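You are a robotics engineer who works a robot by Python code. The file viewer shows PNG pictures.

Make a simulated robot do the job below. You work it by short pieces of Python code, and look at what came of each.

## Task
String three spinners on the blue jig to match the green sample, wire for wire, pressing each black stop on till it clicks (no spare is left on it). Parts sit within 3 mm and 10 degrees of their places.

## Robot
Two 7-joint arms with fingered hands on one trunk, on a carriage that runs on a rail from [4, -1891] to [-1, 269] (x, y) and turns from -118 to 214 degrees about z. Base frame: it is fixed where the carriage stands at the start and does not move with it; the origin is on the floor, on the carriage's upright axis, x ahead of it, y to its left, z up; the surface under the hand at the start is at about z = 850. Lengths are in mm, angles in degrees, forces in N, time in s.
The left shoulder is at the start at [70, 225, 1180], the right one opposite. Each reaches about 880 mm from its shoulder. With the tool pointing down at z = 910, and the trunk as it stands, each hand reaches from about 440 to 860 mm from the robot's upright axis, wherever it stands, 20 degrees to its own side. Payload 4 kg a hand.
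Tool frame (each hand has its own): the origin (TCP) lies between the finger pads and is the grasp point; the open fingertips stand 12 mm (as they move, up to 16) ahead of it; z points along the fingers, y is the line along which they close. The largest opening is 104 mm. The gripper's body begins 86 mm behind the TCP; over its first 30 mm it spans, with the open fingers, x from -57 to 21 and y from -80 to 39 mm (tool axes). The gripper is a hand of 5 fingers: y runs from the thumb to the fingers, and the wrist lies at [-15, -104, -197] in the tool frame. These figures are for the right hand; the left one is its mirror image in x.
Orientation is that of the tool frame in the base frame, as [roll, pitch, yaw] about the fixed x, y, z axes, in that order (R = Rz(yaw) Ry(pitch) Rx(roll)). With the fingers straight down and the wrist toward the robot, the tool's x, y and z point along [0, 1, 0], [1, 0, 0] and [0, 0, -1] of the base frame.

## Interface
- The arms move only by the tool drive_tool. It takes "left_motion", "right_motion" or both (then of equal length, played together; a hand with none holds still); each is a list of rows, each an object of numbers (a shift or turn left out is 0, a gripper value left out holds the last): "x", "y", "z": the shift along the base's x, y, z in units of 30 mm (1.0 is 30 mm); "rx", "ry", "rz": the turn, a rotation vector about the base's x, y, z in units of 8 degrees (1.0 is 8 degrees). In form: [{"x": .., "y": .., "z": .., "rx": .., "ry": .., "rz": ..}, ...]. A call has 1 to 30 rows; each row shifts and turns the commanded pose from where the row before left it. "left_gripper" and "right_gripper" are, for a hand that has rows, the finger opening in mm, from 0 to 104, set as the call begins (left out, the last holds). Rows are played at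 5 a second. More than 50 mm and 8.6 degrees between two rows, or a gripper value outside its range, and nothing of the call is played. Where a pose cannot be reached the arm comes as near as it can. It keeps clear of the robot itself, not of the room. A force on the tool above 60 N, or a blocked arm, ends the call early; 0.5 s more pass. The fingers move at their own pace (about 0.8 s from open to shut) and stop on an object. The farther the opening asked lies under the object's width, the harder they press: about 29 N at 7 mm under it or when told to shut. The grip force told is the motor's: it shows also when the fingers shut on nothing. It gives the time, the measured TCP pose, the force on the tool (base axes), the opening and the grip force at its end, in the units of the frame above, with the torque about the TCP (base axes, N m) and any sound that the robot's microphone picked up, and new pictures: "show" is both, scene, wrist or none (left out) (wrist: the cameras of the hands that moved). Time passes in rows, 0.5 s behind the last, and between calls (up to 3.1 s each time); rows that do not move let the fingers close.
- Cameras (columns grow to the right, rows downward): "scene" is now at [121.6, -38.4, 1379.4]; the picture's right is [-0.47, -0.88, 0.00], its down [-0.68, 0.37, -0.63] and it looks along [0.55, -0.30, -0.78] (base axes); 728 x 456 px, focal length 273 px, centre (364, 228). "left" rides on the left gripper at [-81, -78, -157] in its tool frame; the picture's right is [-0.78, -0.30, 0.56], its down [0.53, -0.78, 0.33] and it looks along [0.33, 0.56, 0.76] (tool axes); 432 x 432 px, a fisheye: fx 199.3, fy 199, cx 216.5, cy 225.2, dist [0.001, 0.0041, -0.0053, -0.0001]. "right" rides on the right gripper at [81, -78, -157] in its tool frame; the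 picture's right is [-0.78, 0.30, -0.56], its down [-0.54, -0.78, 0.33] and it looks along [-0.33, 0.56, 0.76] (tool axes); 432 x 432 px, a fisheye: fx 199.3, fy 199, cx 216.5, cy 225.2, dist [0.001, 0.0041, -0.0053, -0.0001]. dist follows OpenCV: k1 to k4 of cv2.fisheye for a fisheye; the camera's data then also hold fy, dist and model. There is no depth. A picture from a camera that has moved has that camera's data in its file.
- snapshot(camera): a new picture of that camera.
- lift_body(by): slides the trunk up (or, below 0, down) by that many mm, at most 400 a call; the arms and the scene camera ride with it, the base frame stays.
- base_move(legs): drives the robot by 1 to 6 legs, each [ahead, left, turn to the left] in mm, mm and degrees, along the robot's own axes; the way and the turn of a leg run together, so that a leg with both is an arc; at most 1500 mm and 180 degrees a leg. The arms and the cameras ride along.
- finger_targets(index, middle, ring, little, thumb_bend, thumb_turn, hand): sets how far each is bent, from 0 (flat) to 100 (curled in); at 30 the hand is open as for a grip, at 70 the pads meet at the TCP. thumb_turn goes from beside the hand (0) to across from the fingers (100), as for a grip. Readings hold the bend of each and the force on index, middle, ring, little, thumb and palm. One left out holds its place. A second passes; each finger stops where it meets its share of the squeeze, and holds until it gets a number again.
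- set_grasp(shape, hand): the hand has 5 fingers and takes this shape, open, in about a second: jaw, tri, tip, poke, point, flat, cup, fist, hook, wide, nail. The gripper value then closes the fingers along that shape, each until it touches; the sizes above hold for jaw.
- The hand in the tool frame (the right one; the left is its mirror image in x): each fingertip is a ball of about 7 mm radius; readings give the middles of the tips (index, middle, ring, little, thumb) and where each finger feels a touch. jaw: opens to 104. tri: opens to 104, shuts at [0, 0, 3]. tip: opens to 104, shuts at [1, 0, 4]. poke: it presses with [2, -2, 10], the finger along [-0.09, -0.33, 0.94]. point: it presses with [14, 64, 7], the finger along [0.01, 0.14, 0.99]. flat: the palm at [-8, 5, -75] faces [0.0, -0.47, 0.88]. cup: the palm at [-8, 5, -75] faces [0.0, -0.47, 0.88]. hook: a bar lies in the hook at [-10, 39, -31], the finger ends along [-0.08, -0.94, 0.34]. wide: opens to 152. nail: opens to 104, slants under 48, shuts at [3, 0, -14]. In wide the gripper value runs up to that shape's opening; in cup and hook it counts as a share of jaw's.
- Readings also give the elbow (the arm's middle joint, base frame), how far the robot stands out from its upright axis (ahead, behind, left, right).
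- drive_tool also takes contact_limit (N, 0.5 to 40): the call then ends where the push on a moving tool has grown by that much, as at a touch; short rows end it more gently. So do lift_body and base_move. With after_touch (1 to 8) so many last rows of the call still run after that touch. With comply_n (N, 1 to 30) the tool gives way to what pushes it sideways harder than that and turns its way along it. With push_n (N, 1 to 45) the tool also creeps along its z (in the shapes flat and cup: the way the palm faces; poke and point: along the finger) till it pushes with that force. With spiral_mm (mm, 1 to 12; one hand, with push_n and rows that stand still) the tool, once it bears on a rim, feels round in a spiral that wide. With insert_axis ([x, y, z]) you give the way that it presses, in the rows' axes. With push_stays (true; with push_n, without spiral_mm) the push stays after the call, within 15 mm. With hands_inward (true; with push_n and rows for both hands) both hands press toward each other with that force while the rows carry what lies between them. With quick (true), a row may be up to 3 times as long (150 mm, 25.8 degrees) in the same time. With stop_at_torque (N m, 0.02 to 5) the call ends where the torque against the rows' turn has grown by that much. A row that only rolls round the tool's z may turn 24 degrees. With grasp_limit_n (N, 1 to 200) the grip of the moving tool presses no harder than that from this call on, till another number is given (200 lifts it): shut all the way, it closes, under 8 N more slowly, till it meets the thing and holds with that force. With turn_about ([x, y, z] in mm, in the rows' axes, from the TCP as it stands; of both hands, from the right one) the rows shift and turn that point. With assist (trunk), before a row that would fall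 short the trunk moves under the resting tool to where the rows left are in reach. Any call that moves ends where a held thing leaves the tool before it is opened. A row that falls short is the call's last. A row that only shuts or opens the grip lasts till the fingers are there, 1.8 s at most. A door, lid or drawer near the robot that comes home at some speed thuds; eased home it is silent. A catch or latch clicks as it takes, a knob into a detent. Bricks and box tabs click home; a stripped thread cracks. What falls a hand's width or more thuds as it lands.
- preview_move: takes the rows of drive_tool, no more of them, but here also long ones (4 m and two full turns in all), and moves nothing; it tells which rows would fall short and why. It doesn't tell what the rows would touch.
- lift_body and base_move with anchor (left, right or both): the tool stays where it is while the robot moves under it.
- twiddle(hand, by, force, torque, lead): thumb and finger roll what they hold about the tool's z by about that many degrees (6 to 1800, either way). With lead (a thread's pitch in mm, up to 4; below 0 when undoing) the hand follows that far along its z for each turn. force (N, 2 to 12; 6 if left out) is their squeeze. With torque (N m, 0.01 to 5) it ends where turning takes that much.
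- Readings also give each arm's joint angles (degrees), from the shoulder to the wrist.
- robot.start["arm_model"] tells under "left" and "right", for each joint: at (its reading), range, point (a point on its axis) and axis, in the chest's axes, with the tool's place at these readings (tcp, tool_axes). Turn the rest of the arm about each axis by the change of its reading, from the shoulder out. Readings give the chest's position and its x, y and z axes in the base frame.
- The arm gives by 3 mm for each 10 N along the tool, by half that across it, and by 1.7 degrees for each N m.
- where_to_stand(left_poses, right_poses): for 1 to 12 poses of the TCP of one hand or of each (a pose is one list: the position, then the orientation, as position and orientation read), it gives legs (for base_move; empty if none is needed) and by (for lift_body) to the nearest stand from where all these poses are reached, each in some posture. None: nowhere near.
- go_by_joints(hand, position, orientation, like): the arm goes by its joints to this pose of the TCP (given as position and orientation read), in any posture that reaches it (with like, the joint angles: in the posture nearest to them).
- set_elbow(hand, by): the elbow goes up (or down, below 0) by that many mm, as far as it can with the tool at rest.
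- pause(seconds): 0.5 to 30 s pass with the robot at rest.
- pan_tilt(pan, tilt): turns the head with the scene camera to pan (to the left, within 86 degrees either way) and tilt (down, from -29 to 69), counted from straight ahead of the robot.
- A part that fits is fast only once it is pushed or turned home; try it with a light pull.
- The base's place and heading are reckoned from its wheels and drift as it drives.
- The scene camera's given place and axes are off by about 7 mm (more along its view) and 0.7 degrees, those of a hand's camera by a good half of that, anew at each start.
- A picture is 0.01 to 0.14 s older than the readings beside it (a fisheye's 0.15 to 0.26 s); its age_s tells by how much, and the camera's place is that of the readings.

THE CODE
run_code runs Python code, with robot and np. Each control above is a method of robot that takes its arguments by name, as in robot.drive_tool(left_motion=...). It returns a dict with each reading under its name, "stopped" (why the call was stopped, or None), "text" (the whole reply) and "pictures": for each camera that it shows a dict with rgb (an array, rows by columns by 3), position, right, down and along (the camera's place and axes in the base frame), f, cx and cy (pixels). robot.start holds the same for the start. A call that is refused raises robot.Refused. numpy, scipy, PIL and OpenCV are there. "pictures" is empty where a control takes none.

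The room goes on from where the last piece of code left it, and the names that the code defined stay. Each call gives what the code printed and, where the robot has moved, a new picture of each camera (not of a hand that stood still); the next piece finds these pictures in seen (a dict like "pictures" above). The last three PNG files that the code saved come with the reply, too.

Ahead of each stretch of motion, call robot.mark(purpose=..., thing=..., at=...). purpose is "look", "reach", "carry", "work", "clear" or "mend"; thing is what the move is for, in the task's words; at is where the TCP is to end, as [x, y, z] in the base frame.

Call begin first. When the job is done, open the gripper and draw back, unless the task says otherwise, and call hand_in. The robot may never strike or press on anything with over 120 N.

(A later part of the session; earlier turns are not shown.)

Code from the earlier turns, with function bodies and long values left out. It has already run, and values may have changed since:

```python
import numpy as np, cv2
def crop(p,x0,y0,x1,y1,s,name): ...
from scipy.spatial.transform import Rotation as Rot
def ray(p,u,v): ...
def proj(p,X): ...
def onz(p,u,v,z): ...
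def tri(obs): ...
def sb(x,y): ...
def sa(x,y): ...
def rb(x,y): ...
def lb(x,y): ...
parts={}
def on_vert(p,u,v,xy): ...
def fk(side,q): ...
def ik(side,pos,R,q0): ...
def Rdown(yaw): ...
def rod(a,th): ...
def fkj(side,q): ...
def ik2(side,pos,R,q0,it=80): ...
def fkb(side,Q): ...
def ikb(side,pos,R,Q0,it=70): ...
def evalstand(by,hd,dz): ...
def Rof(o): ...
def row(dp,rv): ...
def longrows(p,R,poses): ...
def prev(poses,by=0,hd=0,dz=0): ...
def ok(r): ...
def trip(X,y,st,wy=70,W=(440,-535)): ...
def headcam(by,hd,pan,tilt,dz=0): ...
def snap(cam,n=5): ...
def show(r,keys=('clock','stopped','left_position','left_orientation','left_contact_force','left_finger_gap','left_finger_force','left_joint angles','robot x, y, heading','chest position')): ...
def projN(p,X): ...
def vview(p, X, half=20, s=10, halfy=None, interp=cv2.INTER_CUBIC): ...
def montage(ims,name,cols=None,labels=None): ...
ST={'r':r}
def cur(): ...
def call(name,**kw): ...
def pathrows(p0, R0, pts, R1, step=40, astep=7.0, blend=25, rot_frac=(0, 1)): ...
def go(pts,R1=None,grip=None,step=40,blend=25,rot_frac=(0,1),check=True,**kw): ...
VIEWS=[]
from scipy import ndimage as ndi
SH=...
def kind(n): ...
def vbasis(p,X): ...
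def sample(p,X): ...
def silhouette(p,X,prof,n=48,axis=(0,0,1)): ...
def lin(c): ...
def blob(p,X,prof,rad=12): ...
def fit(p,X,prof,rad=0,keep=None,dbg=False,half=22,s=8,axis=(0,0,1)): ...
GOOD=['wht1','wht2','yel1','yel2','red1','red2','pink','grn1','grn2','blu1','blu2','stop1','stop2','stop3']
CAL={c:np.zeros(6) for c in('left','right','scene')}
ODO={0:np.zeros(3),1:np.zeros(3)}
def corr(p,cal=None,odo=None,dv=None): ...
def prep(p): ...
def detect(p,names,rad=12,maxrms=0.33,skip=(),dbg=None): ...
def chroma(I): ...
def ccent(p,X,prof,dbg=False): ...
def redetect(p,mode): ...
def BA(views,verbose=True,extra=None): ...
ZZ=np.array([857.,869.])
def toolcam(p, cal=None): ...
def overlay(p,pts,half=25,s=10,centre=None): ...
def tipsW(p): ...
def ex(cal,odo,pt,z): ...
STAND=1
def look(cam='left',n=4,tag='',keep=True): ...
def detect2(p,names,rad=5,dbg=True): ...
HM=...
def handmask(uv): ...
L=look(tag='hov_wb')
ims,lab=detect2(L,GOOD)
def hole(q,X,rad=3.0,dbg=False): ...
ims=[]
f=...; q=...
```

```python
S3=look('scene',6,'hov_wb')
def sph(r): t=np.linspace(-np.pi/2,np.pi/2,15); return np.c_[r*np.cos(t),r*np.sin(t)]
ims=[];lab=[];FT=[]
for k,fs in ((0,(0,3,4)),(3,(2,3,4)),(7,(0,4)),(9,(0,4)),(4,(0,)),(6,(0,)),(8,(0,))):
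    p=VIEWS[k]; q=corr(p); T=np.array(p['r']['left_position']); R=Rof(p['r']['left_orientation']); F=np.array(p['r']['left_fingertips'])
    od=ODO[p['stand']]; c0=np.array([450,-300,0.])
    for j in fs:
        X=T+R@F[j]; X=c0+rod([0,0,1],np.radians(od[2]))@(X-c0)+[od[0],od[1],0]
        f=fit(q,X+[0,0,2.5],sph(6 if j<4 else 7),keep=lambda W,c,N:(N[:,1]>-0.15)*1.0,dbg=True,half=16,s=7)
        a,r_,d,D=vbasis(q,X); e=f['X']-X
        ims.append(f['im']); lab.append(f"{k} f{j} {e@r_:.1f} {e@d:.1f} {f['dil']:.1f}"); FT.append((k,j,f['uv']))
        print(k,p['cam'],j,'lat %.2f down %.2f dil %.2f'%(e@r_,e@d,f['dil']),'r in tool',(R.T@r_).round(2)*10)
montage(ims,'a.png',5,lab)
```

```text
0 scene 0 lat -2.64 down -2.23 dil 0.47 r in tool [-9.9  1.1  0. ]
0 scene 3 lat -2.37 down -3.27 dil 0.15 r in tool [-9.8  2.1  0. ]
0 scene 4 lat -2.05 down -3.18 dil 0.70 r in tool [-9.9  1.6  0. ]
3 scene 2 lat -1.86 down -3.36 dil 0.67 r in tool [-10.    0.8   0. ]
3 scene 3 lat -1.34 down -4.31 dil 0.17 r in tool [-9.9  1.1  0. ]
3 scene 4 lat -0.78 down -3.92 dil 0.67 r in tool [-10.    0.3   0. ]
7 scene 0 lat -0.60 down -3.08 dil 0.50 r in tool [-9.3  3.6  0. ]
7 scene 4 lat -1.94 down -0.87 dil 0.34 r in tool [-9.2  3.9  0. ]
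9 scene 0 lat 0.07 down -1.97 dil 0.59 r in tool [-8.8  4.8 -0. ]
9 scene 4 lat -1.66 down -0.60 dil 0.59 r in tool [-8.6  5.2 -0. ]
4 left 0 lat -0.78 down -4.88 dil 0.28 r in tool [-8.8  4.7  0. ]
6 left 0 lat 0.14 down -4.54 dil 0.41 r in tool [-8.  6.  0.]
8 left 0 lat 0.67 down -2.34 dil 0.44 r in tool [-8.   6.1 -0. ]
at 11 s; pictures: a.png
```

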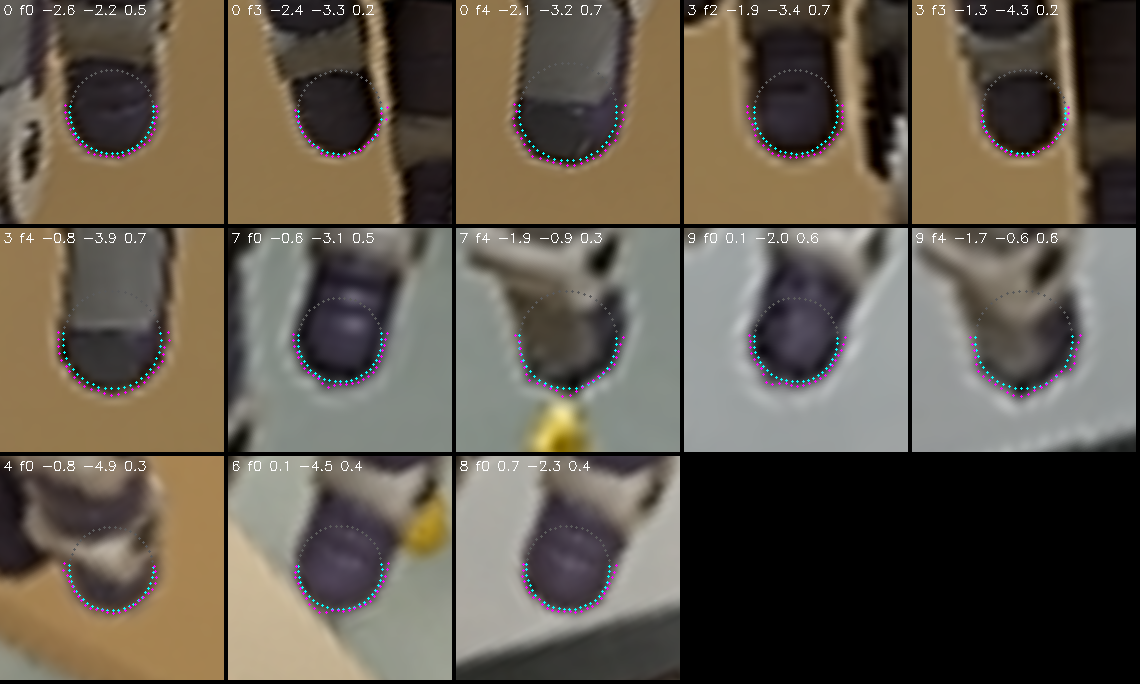

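```python
with np.printoptions(precision=3):
  for k in (4,6,8):
    p=VIEWS[k]; T=np.array(p['r']['left_position']); R=Rof(p['r']['left_orientation'])
    print(k,[x[2] for x in FT if x[0]==k],p['r']['left_fingertips'],R.T@(p['position']-T),R.T@p['right'],R.T@p['along'],p['dv'])
print(robot.snapshot(camera='left')['text'])
print(ST['r']['text'])
```

```text
4 [array([204.085, 208.925])] [[-6.1, 58.1, 2.5], [11.3, 59.3, 4.3], [27.4, 60.5, -0.3], [43.2, 56.4, -19.0], [0.9, -58.7, 2.4]] [ -80.469  -77.529 -158.3  ] [-0.776 -0.296  0.557] [0.333 0.557 0.761] [-0.007 -0.154 -0.046 -0.059  0.006  0.007]
6 [array([209.522, 236.482])] [[0.5, 24.9, 4.4], [8.4, -3.5, -47.5], [25.8, -7.5, -54.4], [37.0, -7.7, -62.0], [-0.6, -26.4, 2.8]] [ -80.997  -77.411 -158.683] [-0.777 -0.294  0.556] [0.335 0.555 0.761] [-0.093  0.296 -0.032  0.057  0.008  0.001]
8 [array([209.29 , 236.194])] [[0.5, 24.9, 4.4], [8.4, -3.5, -47.5], [25.8, -7.5, -54.4], [37.0, -7.7, -62.0], [-0.6, -26.4, 2.8]] [ -81.138  -78.947 -156.267] [-0.776 -0.297  0.556] [0.332 0.558 0.761] [ 0.093 -0.133  0.078 -0.019 -0.006  0.006]
taken
clock: 11.3
left_position: [408.1, 90.6, 946.4]
left_orientation: [-179.8, -0.1, 124.5]
left_contact_force: [-0.1, -0.2, -0.7]
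left_ft_torque: [-0.04, 0.03, 0.04]
left_finger_gap: 34.5
left_finger_force: 0.0
left_shape: tip
left_bend: [56.0, 93.0, 95.0, 96.0, 57.0, 100.0]
left_finger forces: [0.0, 0.0, 0.1, 0.0, 0.0, 0.1]
left_fingertips: [[0.5, 24.9, 4.4], [8.4, -3.5, -47.5], [25.8, -7.5, -54.4], [37.0, -7.7, -62.0], [-0.6, -26.4, 2.8]]
left_joint angles: [82.1, 94.7, -88.9, 107.9, -119.4, 57.1, -129.3]
left_elbow: [-5.2, 60.1, 1182.9]
right_position: [466.1, -927.0, 1260.4]
right_orientation: [-180.0, 0.0, 96.9]
right_contact_force: [0.1, -0.1, 0.1]
right_ft_torque: [0.01, 0.02, 0.01]
right_finger_gap: 103.3
right_finger_force: 0.0
right_shape: jaw
right_bend: [30.0, 30.0, 30.0, 30.0, 30.0, 97.0]
right_finger forces: [0.1, 0.0, 0.0, 0.0, 0.0, 0.1]
right_fingertips: [[6.8, 57.8, 3.3], [-11.3, 58.5, 3.6], [-27.8, 59.5, -0.3], [-43.0, 56.5, -19.4], [-0.4, -59.1, 2.2]]
right_joint angles: [13.0, 100.8, 29.4, 101.5, 100.7, -92.8, 16.7]
right_elbow: [134.2, -1055.2, 1253.9]
left joints allow a turn about the tool's z of: [20.0, -320.0]
trunk travel left (down, up): [-675.0, 265.0]
robot x, y, heading: [0.8, -514.6, 6.8]
stands out: [524.0, 312.0, 1007.0, 1605.0]
chest position: [1.4, -508.9, 1180.0]
chest axes: [[0.9929, 0.1192, -0.0002], [-0.1192, 0.9929, -0.0002], [0.0002, 0.0002, 1.0]]
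head pan, tilt: [9.1, 48.1]
at 11 s; pictures: none, as the robot has not moved
```

```python
def orth(M): U,_,Vt=np.linalg.svd(M); return U@Vt
_p=VIEWS[1]; _R=Rof(_p['r']['left_orientation']); _p4=VIEWS[4]; _R4=Rof(_p4['r']['left_orientation'])
RCT=orth(_R.T@np.array([_p['right'],_p['down'],_p['along']]).T+_R4.T@np.array([_p4['right'],_p4['down'],_p4['along']]).T)
CT=np.array([-80.9,-77.8,-158.3])
def tcp_of(p):
    R=orth(np.array([p['right'],p['down'],p['along']]).T)@RCT.T; return np.array(p['position'])-R@CT,R
def cur():
    return tcp_of(robot.snapshot(camera='left')['pictures']['left'])
def eul(R): return Rot.from_matrix(R).as_euler('xyz',degrees=True)
HP={0:1,3:4,7:6,9:8,4:4,6:6,8:8}   # view -> left view at the same moment
for k in (6,8): T,R=tcp_of(VIEWS[k]); print(T,eul(R))
T,R=cur(); print(T,eul(R))
def handpose(p,odo=None):
    T,R=tcp_of(p); od=ODO[p['stand']] if odo is None else odo; dv=p['dv']
    R=cv2.Rodrigues(np.radians(dv[3:]))[0]@R; T=T+dv[:3]; Rz=rod([0,0,1],np.radians(od[2])); c0=np.array([450,-300,0.])
    return c0+Rz@(T-c0)+[od[0],od[1],0],Rz@R
def exft(cal,odo,pt,z,pr=False):
    out=[(z[0]-856.4)/1.0]
    for k,j,uv in FT:
        p=VIEWS[k]; h=VIEWS[HP[k]]; T,R=handpose(h,odo[h['stand']]); F=np.array(h['r']['left_fingertips'][j])
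        q=corr(p,cal[p['cam']],odo[p['stand']],h['dv'] if p is h else None); X=T+R@F; a,r_,d,D=vbasis(q,X); o,dd=ray(q,*uv); e=o+dd*D-X
        if j!=4 or k in(0,3): out.append(e@r_/0.8)
        if pr: print(k,j,'lat %.2f down %.2f'%(e@r_,e@d))
    return np.array(out)
BA(VIEWS,extra=exft); exft(CAL,ODO,parts,ZZ,True)
def body_top(q,X0,ztop):
    h=hole(q,[X0[0],X0[1],ztop],4); return onz(q,*h['uv'],ztop)
print(body_top(corr(VIEWS[8]),(405,89),882),body_top(corr(VIEWS[0]),(405,89),882), handpose(VIEWS[8])[0])
```

```text
[ 490.3 -190.7 1089. ] [-179.9    0.2  107.8]
[407.7  89.6 944.3] [-179.8   -0.   124.4]
[407.7  89.6 944.3] [-179.8   -0.   124.4]
cost 47.49725785166975 133 Z [856.34 868.53] [0.94 1.06]
left [ 1.05  3.63  2.63 -0.2   0.08 -0.08] [1.48 0.96 1.14 0.09 0.13 0.11]
right [ 3.71 -1.92  0.89  0.01  0.4  -0.11] [2.07 2.15 2.01 0.18 0.2  0.16]
scene [ 7.8  -2.94 -4.26 -0.3  -0.04 -0.22] [1.   1.48 1.36 0.13 0.12 0.1 ]
{0: array([0.69, 1.63, 0.05]), 1: array([0., 0., 0.])}
scene start 13 rms 0.12 [-0.07 -0.01  0.04 -0.02  0.01 -0.01] []
left start 12 rms 0.22 [ 0.03 -0.01 -0.03  0.01 -0.01 -0.  ] [('wht2', 1.0)]
right start 10 rms 0.13 [ 0.05  0.02  0.07  0.02 -0.03 -0.  ] []
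scene stand1 13 rms 0.11 [-0.02  0.03 -0.03 -0.01 -0.01  0.05] []
left stand1 12 rms 0.12 [-0.02 -0.14 -0.06 -0.05  0.01  0.01] []
right stand1 1 rms 0.33 [-0.02 -0.04 -0.04 -0.04  0.02 -0.  ] []
left way1 12 rms 0.23 [-0.07  0.31 -0.02  0.07  0.01 -0.  ] [('wht2', 1.0)]
left hov_wb 3 rms 0.37 [ 0.12 -0.16  0.08 -0.02 -0.01  0.01] [('pink', 0.9)]
0 0 lat -1.09 down -2.44
0 3 lat -0.76 down -3.55
0 4 lat -0.45 down -3.43
3 2 lat -0.60 down -2.68
3 3 lat 0.02 down -3.66
3 4 lat 0.49 down -3.55
7 0 lat 0.77 down -2.66
7 4 lat -0.70 down -0.54
9 0 lat 0.31 down -4.61
9 4 lat -1.28 down -3.24
4 0 lat -0.63 down -4.04
6 0 lat 0.47 down -3.49
8 0 lat 0.65 down -3.83
[404.2  88.6 882. ] [404.9  89.5 882. ] [407.8  89.5 944.4]
at 11 s; pictures: none, as the robot has not moved
```

```python
r=go([(404.8,89.0,868)],124,step=25)
L=look(tag='at_wb'); Sx=look('scene',4,'at_wb',keep=False)
T,R=tcp_of(L); print(T,eul(R))
q=corr(L); top=body_top(q,(404.3,88.7),882); print('top',top,'tool',R.T@(top-T))
ims,lab=detect2(L,GOOD); print(lab)
F=np.array(r['left_fingertips'])
montage([overlay(L,[(T+R@F[0],7),(T+R@F[4],7),(np.array([404.3,88.7,882]),2),(np.array([404.3,88.7,858]),9.5)],35,8,centre=(404.3,88.7,866)),overlay(Sx,[(T+R@F[0],7),(T+R@F[4],7),(np.array([404.3,88.7,882]),2),(np.array([404.3,88.7,858]),9.5)],35,8,centre=(404.3,88.7,866))],'a.png')
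```

```text
{'clock': 12.7, 'stopped': None, 'left_position': [404.5, 89.7, 870.9], 'left_orientation': [179.7, 0.1, 124.0], 'left_contact_force': [0.5, 0.0, -0.1], 'left_finger_gap': 34.5, 'left_finger_force': 0.0, 'left_joint angles': [74.4, 92.4, -94.8, 105.7, -129.1, 45.7, -119.8], 'robot x, y, heading': [0.8, -514.6, 6.8], 'chest position': [1.3, -509.1, 1180.0]}
[403.   87.9 869.4] [179.7   0.1 124.1]
top [406.2  93.2 882. ] tool [  2.6   5.7 -12.6]
['yel2 157', 'red2 142', 'pink 158']
at 13 s; pictures: scene, left, a.png
```

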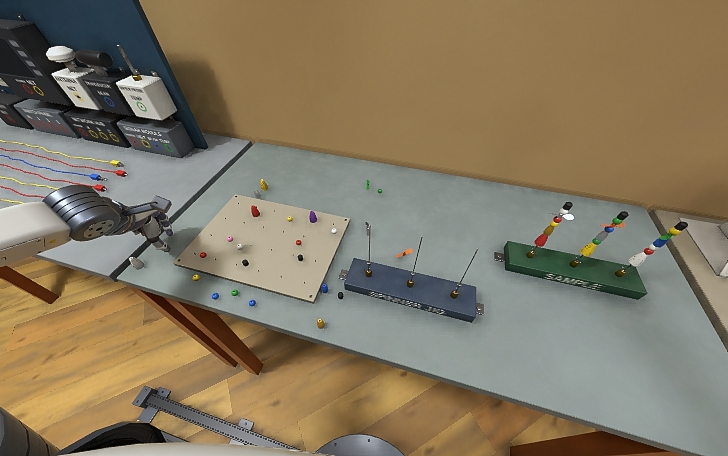

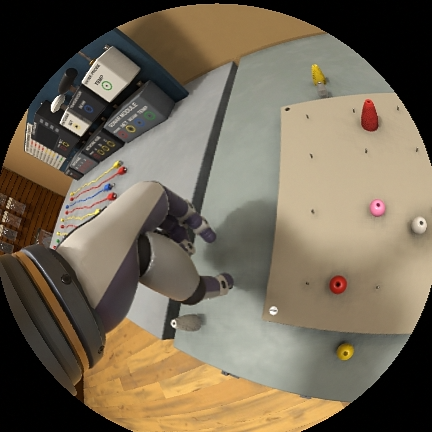

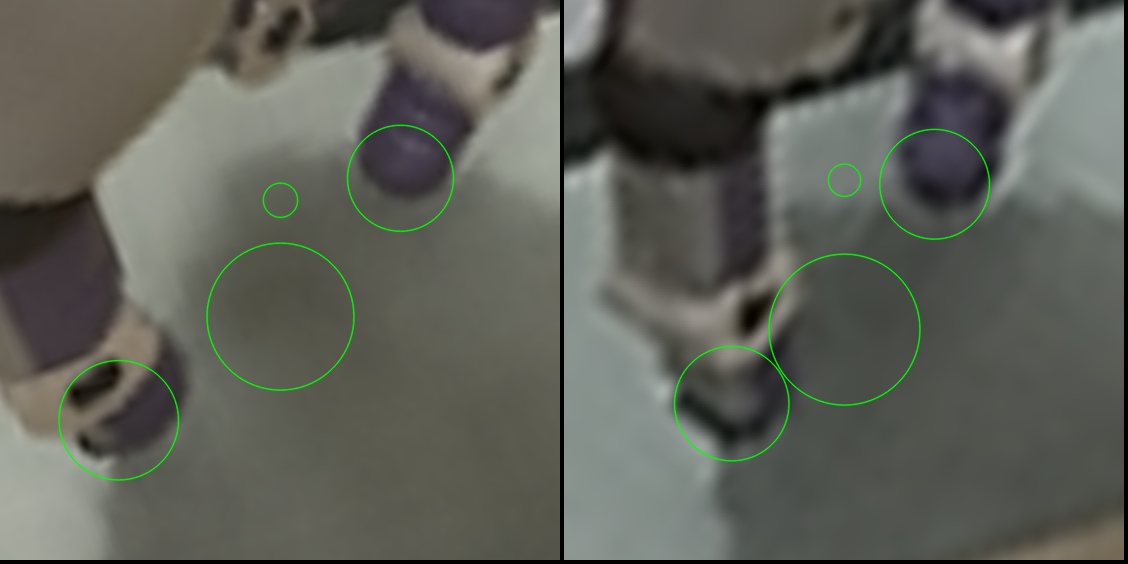

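```python
print(r['text'])
crop(L,140,280,240,370,10,'a.png'); crop(Sx,105,225,195,290,11,'b.png')
X,e=tri([(corr(L),187,323),(corr(Sx),136,263)]); print(X,e)
```

```text
clock: 12.7
left_position: [404.5, 89.7, 870.9]
left_orientation: [179.7, 0.1, 124.0]
left_contact_force: [0.5, 0.0, -0.1]
left_ft_torque: [-0.02, 0.01, 0.01]
left_finger_gap: 34.5
left_finger_force: 0.0
left_shape: tip
left_bend: [56.0, 93.0, 95.0, 96.0, 57.0, 100.0]
left_finger forces: [0.0, 0.0, 0.0, 0.1, 0.1, 0.1]
left_fingertips: [[0.5, 24.9, 4.4], [8.4, -3.5, -47.5], [25.8, -7.5, -54.4], [37.0, -7.7, -62.0], [-0.6, -26.4, 2.8]]
left_joint angles: [74.4, 92.4, -94.8, 105.7, -129.1, 45.7, -119.8]
left_elbow: [8.8, 59.5, 1174.6]
right_position: [466.0, -927.2, 1260.4]
right_orientation: [-180.0, 0.0, 96.9]
right_contact_force: [0.7, 0.0, 0.0]
right_ft_torque: [-0.01, 0.0, 0.02]
right_finger_gap: 103.3
right_finger_force: 0.1
right_shape: jaw
right_bend: [30.0, 30.0, 30.0, 30.0, 30.0, 97.0]
right_finger forces: [0.0, 0.0, 0.0, 0.0, 0.0, 0.0]
right_fingertips: [[6.8, 57.8, 3.3], [-11.3, 58.5, 3.6], [-27.8, 59.5, -0.3], [-43.0, 56.5, -19.4], [-0.4, -59.1, 2.2]]
right_joint angles: [13.0, 100.8, 29.4, 101.5, 100.7, -92.8, 16.6]
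right_elbow: [134.2, -1055.2, 1253.9]
left joints allow a turn about the tool's z of: [20.0, -320.0]
trunk travel left (down, up): [-675.0, 265.0]
robot x, y, heading: [0.8, -514.6, 6.8]
stands out: [521.0, 312.0, 1007.0, 1605.0]
chest position: [1.3, -509.1, 1180.0]
chest axes: [[0.9929, 0.1192, -0.0001], [-0.1192, 0.9929, 0.0], [0.0001, 0.0, 1.0]]
head pan, tilt: [9.1, 48.1]
[330.9 113.4 864.5] [0.4, 0.4]
at 13 s; pictures: a.png, b.png
```

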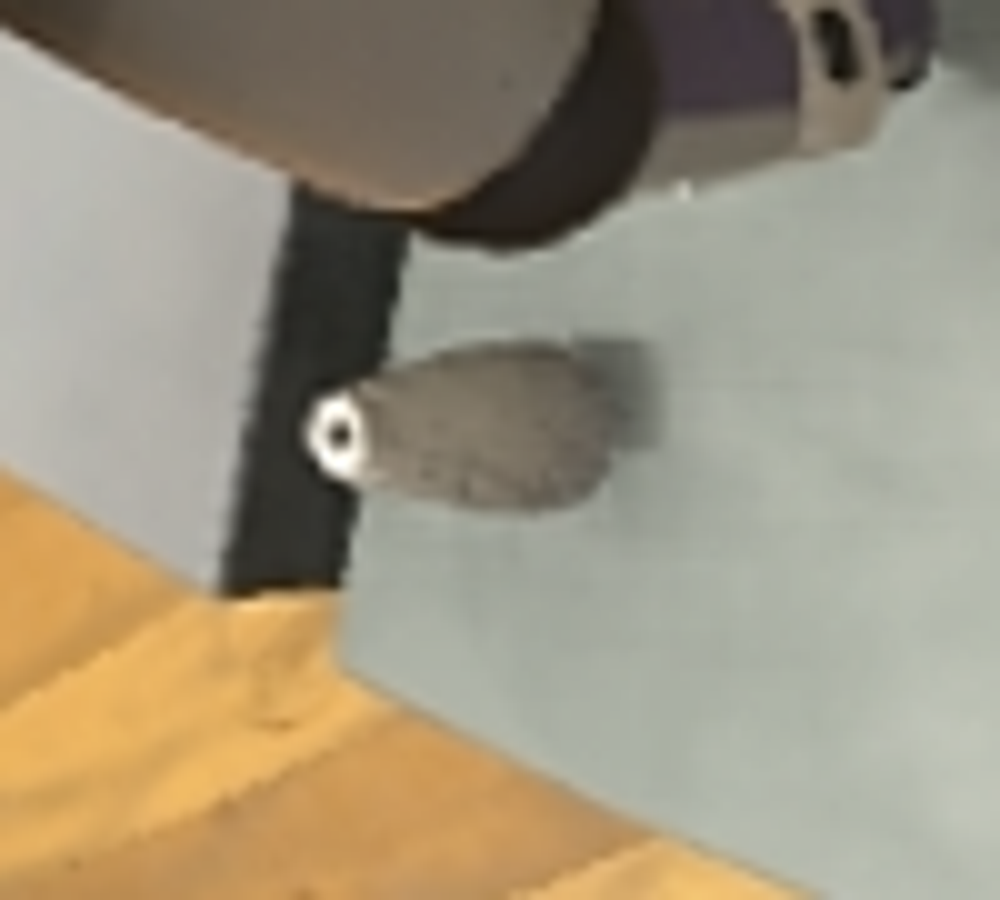

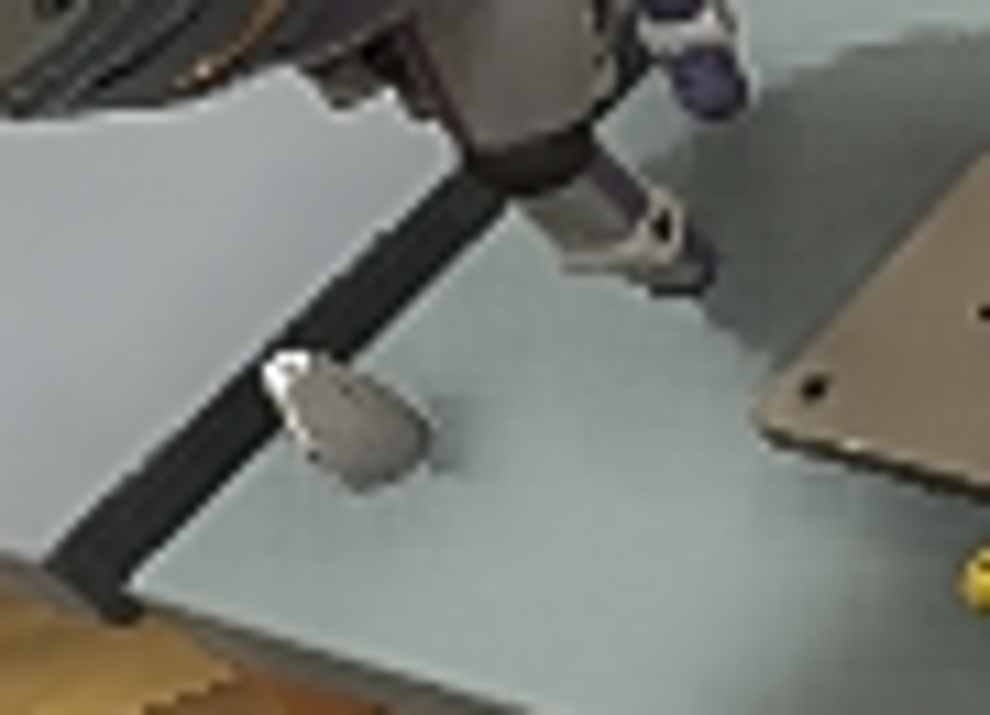

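```python
qL=corr(L); qS=corr(Sx)
h1=hole(qL,(331,113,882),5); h2=hole(qS,(331,113,882),5)
print(onz(qL,*h1['uv'],882),onz(qS,*h2['uv'],882),tri([(qL,*h1['uv']),(qS,*h2['uv'])]))
f1=fit(qL,(331,113,864),SH['body'],rad=4); print(f1['X'],onz(qL,*f1['uv'],864))
X=onz(qL,*h1['uv'],882); parts['body_wht']=np.array([X[0],X[1],864])
for y in (105,115,124,135):
    p0,R0=cur(); rows=pathrows(p0,R0,[p0+[0,0,45],(X[0],X[1],915),(X[0],X[1],868)],Rdown(y),25,rot_frac=(0.1,0.7))
    print(y,robot.preview_move(left_motion=rows).get('left hand would fall short'))
```

```text
[330.9 114.8 882. ] [329.3 108.9 882. ] (array([330.6, 115.2, 879. ]), [1.8, 1.8])
[331.1 114.4 865.2] [330.7 115.4 864. ]
105 None
115 None
124 None
135 None
at 13 s; pictures: scene
```

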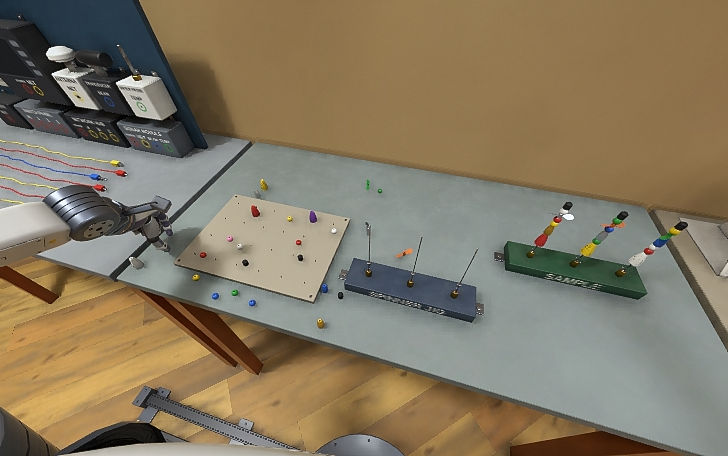

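```python
robot.mark(purpose='reach',thing='white body',at=[331,115,868])
p0,R0=cur()
r=go([p0+[-3,1,42],(331.3,115.1,915),(331.3,115.1,899)],118,step=25,rot_frac=(0.1,0.8))
L=look(tag='hov_wb2'); T,R=tcp_of(L); print(T,eul(R))
ims,lab=detect2(L,GOOD); print(lab)
q=corr(L); top=body_top(q,(330.9,114.8),882); print('top',top,'tool',R.T@(top-T))
f=fit(q,(330.9,114.8,864),SH['body'],rad=3,dbg=True,half=30,s=8); print(onz(q,*f['uv'],864))
montage([f['im']],'a.png')
```

```text
{'clock': 14.3, 'stopped': None, 'left_position': [331.7, 116.6, 900.0], 'left_orientation': [180.0, -0.2, 118.0], 'left_contact_force': [0.1, -0.1, 0.5], 'left_finger_gap': 34.5, 'left_finger_force': 0.1, 'left_joint angles': [73.2, 106.3, -92.2, 109.8, -115.9, 39.3, -140.7], 'robot x, y, heading': [0.8, -514.6, 6.8], 'chest position': [1.6, -508.8, 1180.0]}
[332.5 115.4 898.8] [179.9  -0.1 118.1]
['yel2 157', 'red2 136', 'pink 156']
top [332.8 114.  882. ] tool [-1.4 -0.4 16.8]
[332.5 113.2 864. ]
at 14 s; pictures: scene, left, a.png
```

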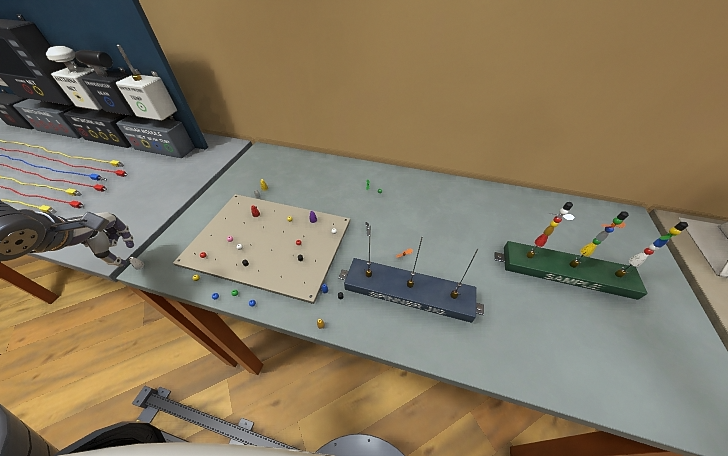

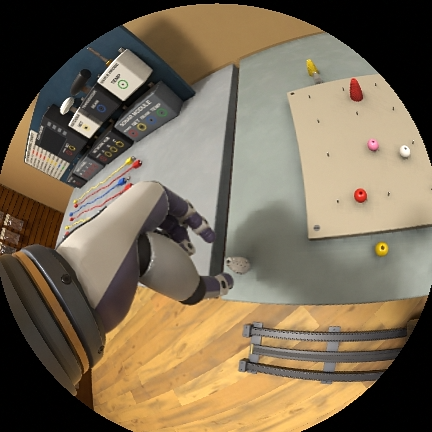

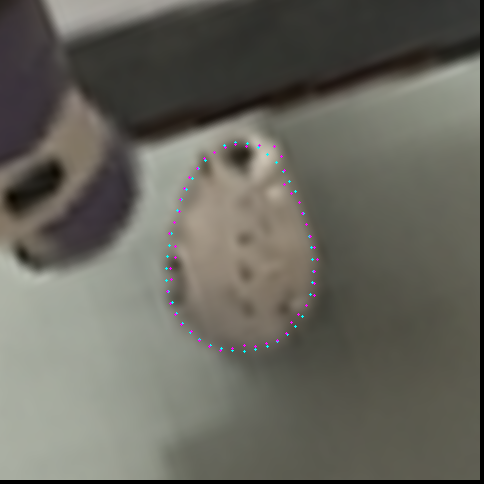

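```python
print([ (i,p['tag']) for i,p in enumerate(VIEWS)])
for k in (10,11):
    q=corr(VIEWS[k]); VIEWS[k]['obs']['top_wb']=hole(q,(332,114.5,882),4)['uv']
parts['top_wb']=np.array([332,114.5,882.])
for k in (8,10,11):
    q=corr(VIEWS[k]); VIEWS[k]['obs']['top_rb']=hole(q,(548,-63,894),3)['uv']
parts['top_rb']=np.array([548,-63,894.])
BA(VIEWS,extra=exft); exft(CAL,ODO,parts,ZZ,True)
print(parts['top_wb'],parts['top_rb'])
T,R=handpose(L); print(T, R.T@(parts['top_wb']-T))
```

```text
[(0, 'start'), (1, 'start'), (2, 'start'), (3, 'stand1'), (4, 'stand1'), (5, 'stand1'), (6, 'way1'), (7, 'way1'), (8, 'hov_wb'), (9, 'hov_wb'), (10, 'at_wb'), (11, 'hov_wb2')]
cost 66.54250168603376 149 Z [856.55 868.44] [0.93 1.01]
left [ 2.32  4.34  3.02 -0.26  0.14 -0.05] [1.12 0.78 1.09 0.08 0.11 0.1 ]
right [ 2.82 -1.45  1.44 -0.03  0.35 -0.14] [2.   2.14 1.99 0.18 0.2  0.16]
scene [ 7.9  -2.43 -3.37 -0.35 -0.02 -0.25] [0.98 1.44 1.27 0.13 0.12 0.1 ]
{0: array([0.93, 0.38, 0.04]), 1: array([0., 0., 0.])}
scene start 13 rms 0.15 [-0.08 -0.04  0.03 -0.04  0.01 -0.02] []
left start 12 rms 0.24 [ 0.03  0.02 -0.06  0.02 -0.02 -0.01] [('wht2', 1.0)]
right start 10 rms 0.12 [ 0.05  0.02  0.06  0.02 -0.02 -0.  ] []
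scene stand1 13 rms 0.14 [-0.03  0.03 -0.03 -0.   -0.    0.05] []
left stand1 12 rms 0.12 [ 0.01 -0.08 -0.07 -0.04 -0.   -0.  ] []
right stand1 1 rms 0.3 [-0.02 -0.04 -0.04 -0.04  0.02  0.  ] []
left way1 12 rms 0.25 [-0.09  0.28  0.05  0.06  0.01 -0.  ] [('wht2', 1.0)]
left hov_wb 4 rms 0.26 [-0.08 -0.7   0.1  -0.06  0.   -0.02] []
left at_wb 5 rms 0.1 [ 0.42  0.32 -0.13  0.02  0.01  0.04] []
left hov_wb2 5 rms 0.16 [-0.21  0.19  0.07 -0.01 -0.01 -0.  ] []
0 0 lat -0.81 down -0.88
0 3 lat -0.49 down -1.95
0 4 lat -0.17 down -2.02
3 2 lat -0.42 down -1.27
3 3 lat 0.19 down -2.23
3 4 lat 0.68 down -2.33
7 0 lat 0.97 down -1.24
7 4 lat -0.50 down 0.81
9 0 lat 0.30 down -3.29
9 4 lat -1.26 down -1.98
4 0 lat -0.60 down -2.27
6 0 lat 0.32 down -1.79
8 0 lat 0.49 down -2.13
[331.6 111.8 883. ] [543.6 -64.1 894.9]
[332.3 115.6 898.9] [-3.  -2.4 15.8]
at 14 s; pictures: none, as the robot has not moved
```

```python
T0,R0=tcp_of(L); d=R0@np.array([-2.7,-1.7,0])
r=go([(T0[0]+d[0],T0[1]+d[1],868)],118,step=15)
L=look(tag='at_wb2'); Sx=look('scene',6,'at_wb2',keep=False); T,R=tcp_of(L); print(T,eul(R))
ims,lab=detect2(L,GOOD); print(lab)
q=corr(L); top=body_top(q,parts['top_wb'],883); print('top',top,'tool',R.T@(top-T))
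F=np.array(r['left_fingertips']); X=parts['top_wb']
mk=[(T+R@F[0],7),(T+R@F[4],7),(X,2),(X-[0,0,24],9.5)]
montage([overlay(L,mk,35,8,centre=X-[0,0,16]),overlay(Sx,mk,35,8,centre=X-[0,0,16])],'a.png')
```

```text
{'clock': 15.5, 'stopped': None, 'left_position': [332.7, 114.4, 867.8], 'left_orientation': [-180.0, -0.2, 117.5], 'left_contact_force': [0.0, 0.0, 0.7], 'left_finger_gap': 34.5, 'left_finger_force': 0.1, 'left_joint angles': [75.9, 104.0, -100.2, 108.0, -121.3, 35.1, -136.8], 'robot x, y, heading': [0.8, -514.6, 6.8], 'chest position': [0.3, -509.6, 1184.5]}
[333.7 113.7 867.7] [-180.    -0.2  117.5]
['yel2 156', 'red2 136', 'pink 153']
top [333.  113.2 883. ] tool [ -0.1  -0.9 -15.3]
at 16 s; pictures: scene, left, a.png
```

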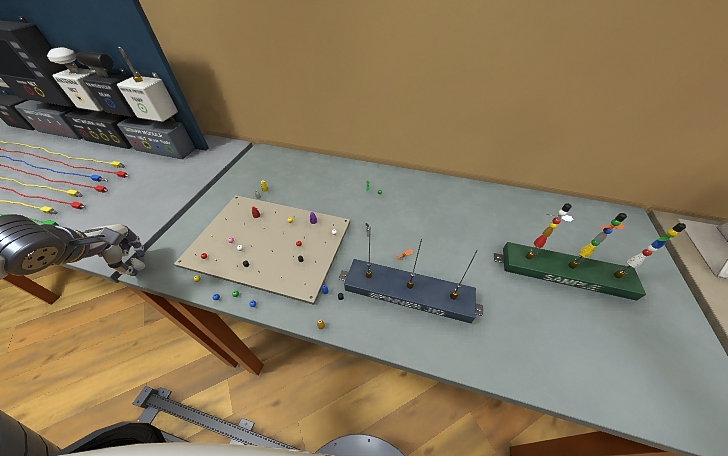

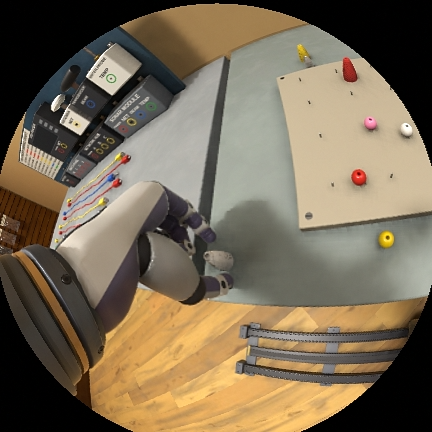

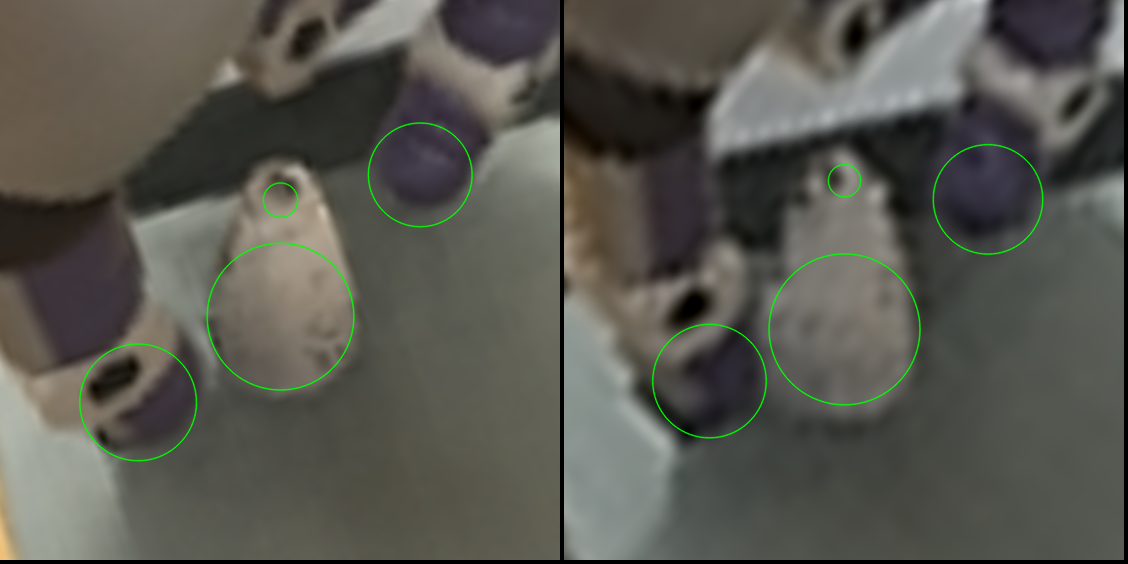

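```python
Lpre=L
r=call('drive_tool',left_motion=[dict(x=0)],left_gripper=0,grasp_limit_n=6); print(r['text'])
L=look(tag='grip_wb',keep=False); Sx=look('scene',6,'grip_wb',keep=False); T,R=tcp_of(L); print(T,eul(R))
q=corr(L); top=body_top(q,parts['top_wb'],883); print('top',top,'tool',R.T@(top-T))
F=np.array(r['left_fingertips']); X=T+R@np.array([-0.1,-0.9,-15.3])
mk=[(T+R@F[0],7),(T+R@F[4],7),(X,2),(X-[0,0,24],9.5)]
montage([overlay(L,mk,35,8,centre=X-[0,0,16]),overlay(Sx,mk,35,8,centre=X-[0,0,16])],'a.png')
```

```text
clock: 17.3
left_position: [332.5, 114.4, 868.1]
left_orientation: [179.9, -0.2, 117.5]
left_contact_force: [-0.9, 1.0, 0.4]
left_mean force: [-0.01, -0.03, 0.12]
left_ft_torque: [-0.02, 0.04, 0.03]
left_finger_gap: 9.9
left_finger_force: 6.1
left_shape: tip
left_bend: [66.0, 96.0, 98.0, 100.0, 66.0, 100.0]
left_finger forces: [6.1, 0.1, 0.1, 0.0, 6.2, 0.1]
left_fingertips: [[-0.6, 10.9, 3.6], [8.8, -2.2, -51.7], [24.2, -7.1, -59.5], [35.3, -6.7, -65.9], [-0.2, -13.8, 3.3]]
left_touch: [[-0.4, 7.4, 5.4], -, -, -, [0.1, -7.8, 4.4]]
left_joint angles: [75.9, 104.1, -100.2, 108.1, -121.3, 35.1, -136.8]
left_elbow: [-57.3, 47.9, 1197.1]
right_position: [465.9, -927.3, 1260.3]
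right_orientation: [-180.0, 0.0, 96.9]
right_contact_force: [0.0, 0.4, 0.4]
right_mean force: [0.07, 0.12, -0.03]
right_ft_torque: [0.01, -0.01, 0.01]
right_finger_gap: 103.3
right_finger_force: 0.0
right_shape: jaw
right_bend: [30.0, 30.0, 30.0, 30.0, 30.0, 97.0]
right_finger forces: [0.0, 0.1, 0.1, 0.1, 0.1, 0.0]
right_fingertips: [[6.8, 57.8, 3.3], [-11.3, 58.5, 3.6], [-27.8, 59.5, -0.3], [-43.0, 56.5, -19.4], [-0.4, -59.1, 2.2]]
right_joint angles: [13.2, 100.0, 29.2, 102.1, 100.1, -93.0, 16.8]
right_elbow: [136.3, -1053.6, 1257.5]
left joints allow a turn about the tool's z of: [10.0, -330.0]
trunk travel left (down, up): [-675.0, 265.0]
robot x, y, heading: [0.8, -514.6, 6.8]
stands out: [488.0, 312.0, 1007.0, 1605.0]
chest position: [0.2, -509.7, 1184.5]
chest axes: [[0.9929, 0.1192, 0.0], [-0.1192, 0.9929, 0.0001], [0.0, -0.0001, 1.0]]
head pan, tilt: [9.1, 48.1]
[333.5 113.8 868. ] [180.   -0.2 117.5]
top [334.  115.1 883. ] tool [  0.9   1.  -15. ]
at 17 s; pictures: scene, left, a.png
```

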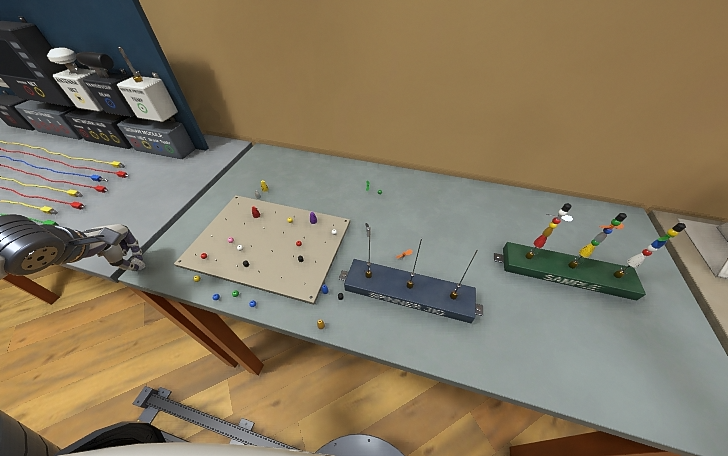

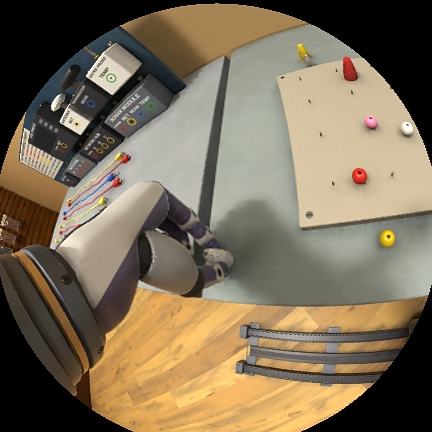

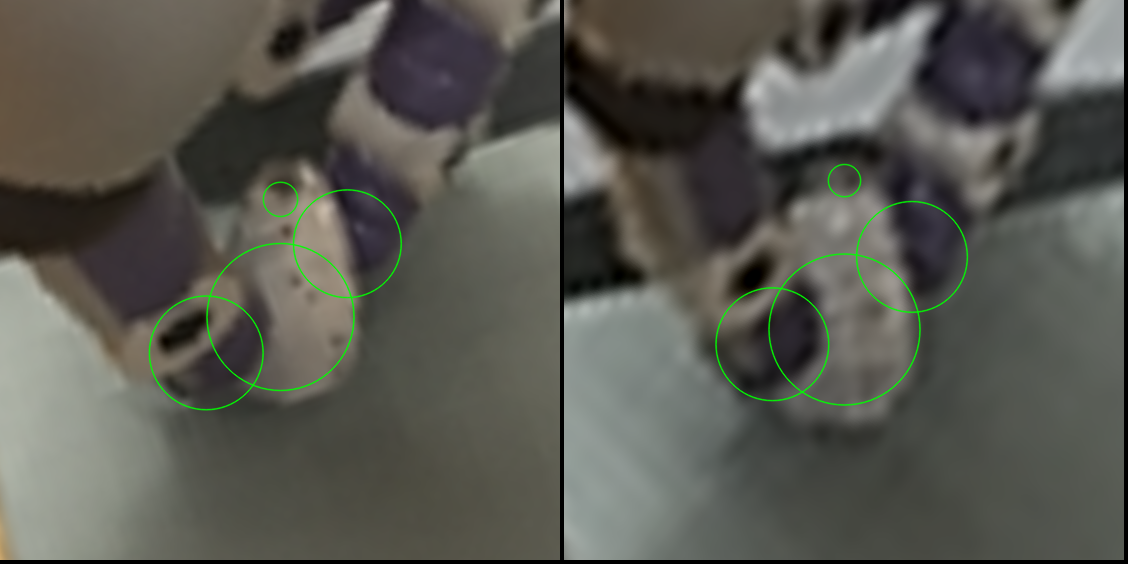

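```python
for i in range(3):
    s=robot.snapshot(camera='left'); p=s['pictures']['left']; print({k:v for k,v in s.items() if k!='pictures'},p['position'],p['age_s'],tcp_of(p)[0])
L2=look(tag='grip_wb_b',keep=False)
for p in (VIEWS[11],Lpre,L,L2):
    q=corr(p); print(p['tag'],tcp_of(p)[0],[ (n,ccent(q,parts[n],SH['bead'])['uv'].round(2).tolist(), (onz(q,*ccent(q,parts[n],SH['bead'])['uv'],parts[n][2])-parts[n])[:2].round(1).tolist()) for n in ('red2','yel2','pink')])
crop(Lpre,190,220,260,300,10,'a.png'); crop(L2,190,220,260,300,10,'b.png')
```

```text
{'stopped': None, 'text': 'taken', 'taken': ''} [ 302.1    5.6 1026. ] 0.19 [333.5 113.8 868. ]
{'stopped': None, 'text': 'taken', 'taken': ''} [ 302.1    5.6 1026. ] 0.19 [333.5 113.8 868. ]
{'stopped': None, 'text': 'taken', 'taken': ''} [ 302.1    5.6 1026. ] 0.19 [333.5 113.8 868. ]
hov_wb2 [332.5 115.4 898.8] [('red2', [360.01, 195.06], [0.0, -0.1]), ('yel2', [381.21, 248.62], [0.3, -0.0]), ('pink', [372.52, 144.47], [-0.5, 0.0])]
at_wb2 [333.7 113.7 867.7] [('red2', [358.46, 176.88], [1.1, 0.1]), ('yel2', [385.86, 238.96], [0.8, 0.1]), ('pink', [369.94, 122.99], [1.0, -0.2])]
grip_wb [333.5 113.8 868. ] [('red2', [359.09, 175.62], [2.2, -0.7]), ('yel2', [386.82, 237.92], [1.4, -0.8]), ('pink', [370.48, 121.74], [2.7, -1.4])]
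grip_wb_b [333.5 113.8 868. ] [('red2', [359.09, 175.61], [2.2, -0.7]), ('yel2', [386.82, 237.92], [1.4, -0.8]), ('pink', [370.48, 121.75], [2.7, -1.4])]
at 17 s; pictures: a.png, b.png
```

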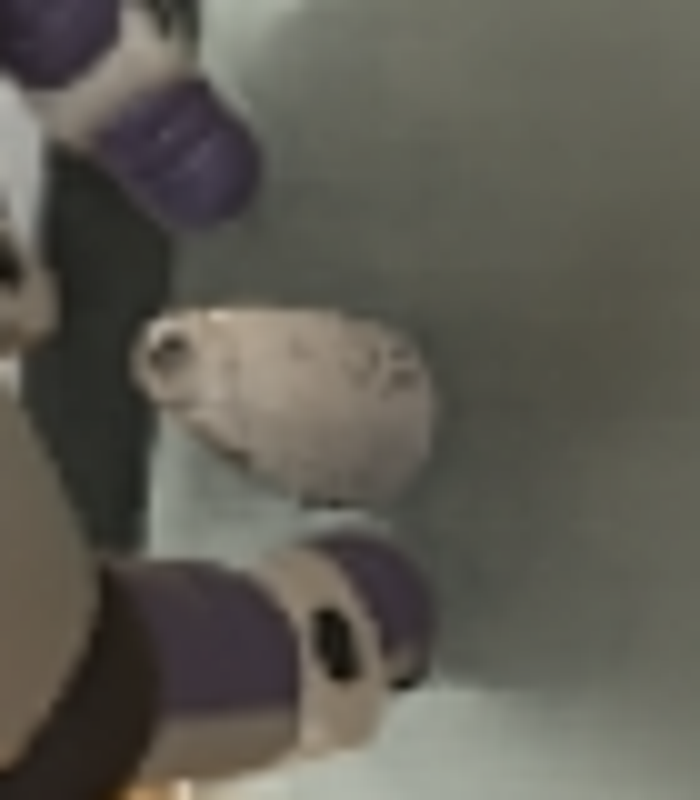

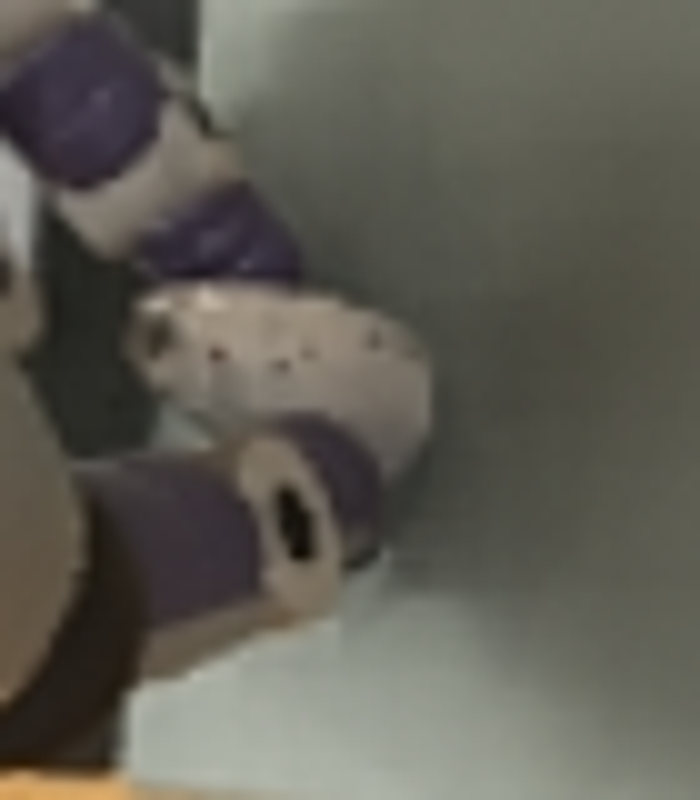

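```python
def wirefit(q,W,ztip,z0=935,span=7,dbg=False,ztop_search=8):
    # W: xy guess; returns lateral offsets of the dark line along z and the tip's apparent height
    zs=np.arange(z0,ztip+ztop_search+8,0.25); X=np.c_[np.full(len(zs),W[0]),np.full(len(zs),W[1]),zs]
    a,r_,d,D=vbasis(q,X[len(X)//2]); t=np.arange(-span-5,span+5.01,0.1)
    I=sample(q,X[:,None]+t[None,:,None]*r_); Y=np.log(I@np.array([0.299,0.587,0.114])+10)
    px=np.linalg.norm(np.array([*W,ztip])-q['position'])/q['f']; s=max(0.6,0.45*px)/0.1
    Dg=ndi.gaussian_filter1d(Y,s*2.5,axis=1)-ndi.gaussian_filter1d(Y,s,axis=1)
    m=zs<ztip-ztop_search; best=None
    for sl in np.arange(-0.03,0.0301,0.001):
        sh=np.round(sl*(zs[m]-ztip)/0.1).astype(int); idx=np.clip(np.arange(len(t))[None]+sh[:,None],0,len(t)-1)
        sc=np.clip(np.take_along_axis(Dg[m],idx,1),-0.3,0.3).mean(0); sc[np.abs(t)>span]=-9; i=sc.argmax()
        if best is None or sc[i]>best[0]: best=(sc[i],sl,t[i])
    sc,sl,t0=best; prof=np.array([np.interp(t0+sl*(z-ztip),t,Dg[k]) for k,z in enumerate(zs)])
    # step fit for the tip
    w=(zs>ztip-ztop_search-10); lev=np.median(prof[(zs>ztip-ztop_search-10)&(zs<ztip-ztop_search+2)]); c=np.cumsum((prof-lev/2)*w); zt=zs[c.argmax()]
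    tip=np.array([*W,zt])+(t0+sl*(zt-ztip))*r_
    out=dict(tip=tip,uv=proj(q,tip),lat=t0,slope=sl,score=sc,zt=zt,r=r_,lev=lev)
    if dbg:
        im=vview(q,np.array([*W,ztip-8]),16,10,24).copy(); Xc=np.array([*W,ztip-8]); a,r2,d2,D2=vbasis(q,Xc)
        v=tip-q['position']; k=D2/(v@a); cv2.drawMarker(im,(int((v@r2*k+16)*10),int((v@d2*k+24)*10)),(0,255,0),cv2.MARKER_CROSS,14,1); out['im']=im
    return out
WIRE={1:np.array([443,-402,1035.]),2:np.array([443,-492,1035.]),3:np.array([443,-582,1035.])}
ims=[];lab=[]
for w in (1,2,3):
    ob=[]
    for k in (0,3,7,9):
        q=corr(VIEWS[k]); f=wirefit(q,WIRE[w][:2],1035,dbg=True); print(w,k,f['tip'],'lat %.1f sl %.3f sc %.2f'%(f['lat'],f['slope'],f['score'])); ob.append((q,*f['uv']))
        if k<4: ims.append(f['im'])
    print(tri(ob[:2]))
montage(ims,'a.png',6)
```

```text
1 0 [ 438.9 -405.8 1038.8] lat 5.6 sl 0.001 sc 0.24
1 3 [ 444.8 -408.3 1030. ] lat 6.5 sl -0.010 sc 0.24
1 7 [ 444.8 -408.6 1030.2] lat 6.8 sl -0.009 sc 0.21
1 9 [ 444.9 -408.8 1032. ] lat 7.0 sl -0.002 sc 0.23
(array([ 441.4, -409.3, 1034.9]), [0.7, 0.7])
2 0 [ 439.5 -494.5 1020. ] lat 4.1 sl -0.013 sc 0.20
2 3 [ 442.9 -499.  1034. ] lat 7.0 sl -0.014 sc 0.23
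2 7 [ 442.9 -499.2 1023.5] lat 7.0 sl -0.019 sc 0.22
2 9 [ 442.9 -499.2 1023.8] lat 7.0 sl -0.017 sc 0.24
(array([ 447.4, -499.4, 1019.9]), [5.9, 5.9])
3 0 [ 441.1 -583.1 1044. ] lat 2.4 sl -0.025 sc 0.14
3 3 [ 441.  -588.6 1039.2] lat 7.0 sl -0.014 sc 0.25
3 7 [ 441.  -588.7 1033.2] lat 7.0 sl -0.019 sc 0.23
3 9 [ 441.  -588.7 1035.8] lat 7.0 sl -0.017 sc 0.25
(array([ 443.3, -588.9, 1039.3]), [1.7, 1.7])
at 17 s; pictures: a.png
```

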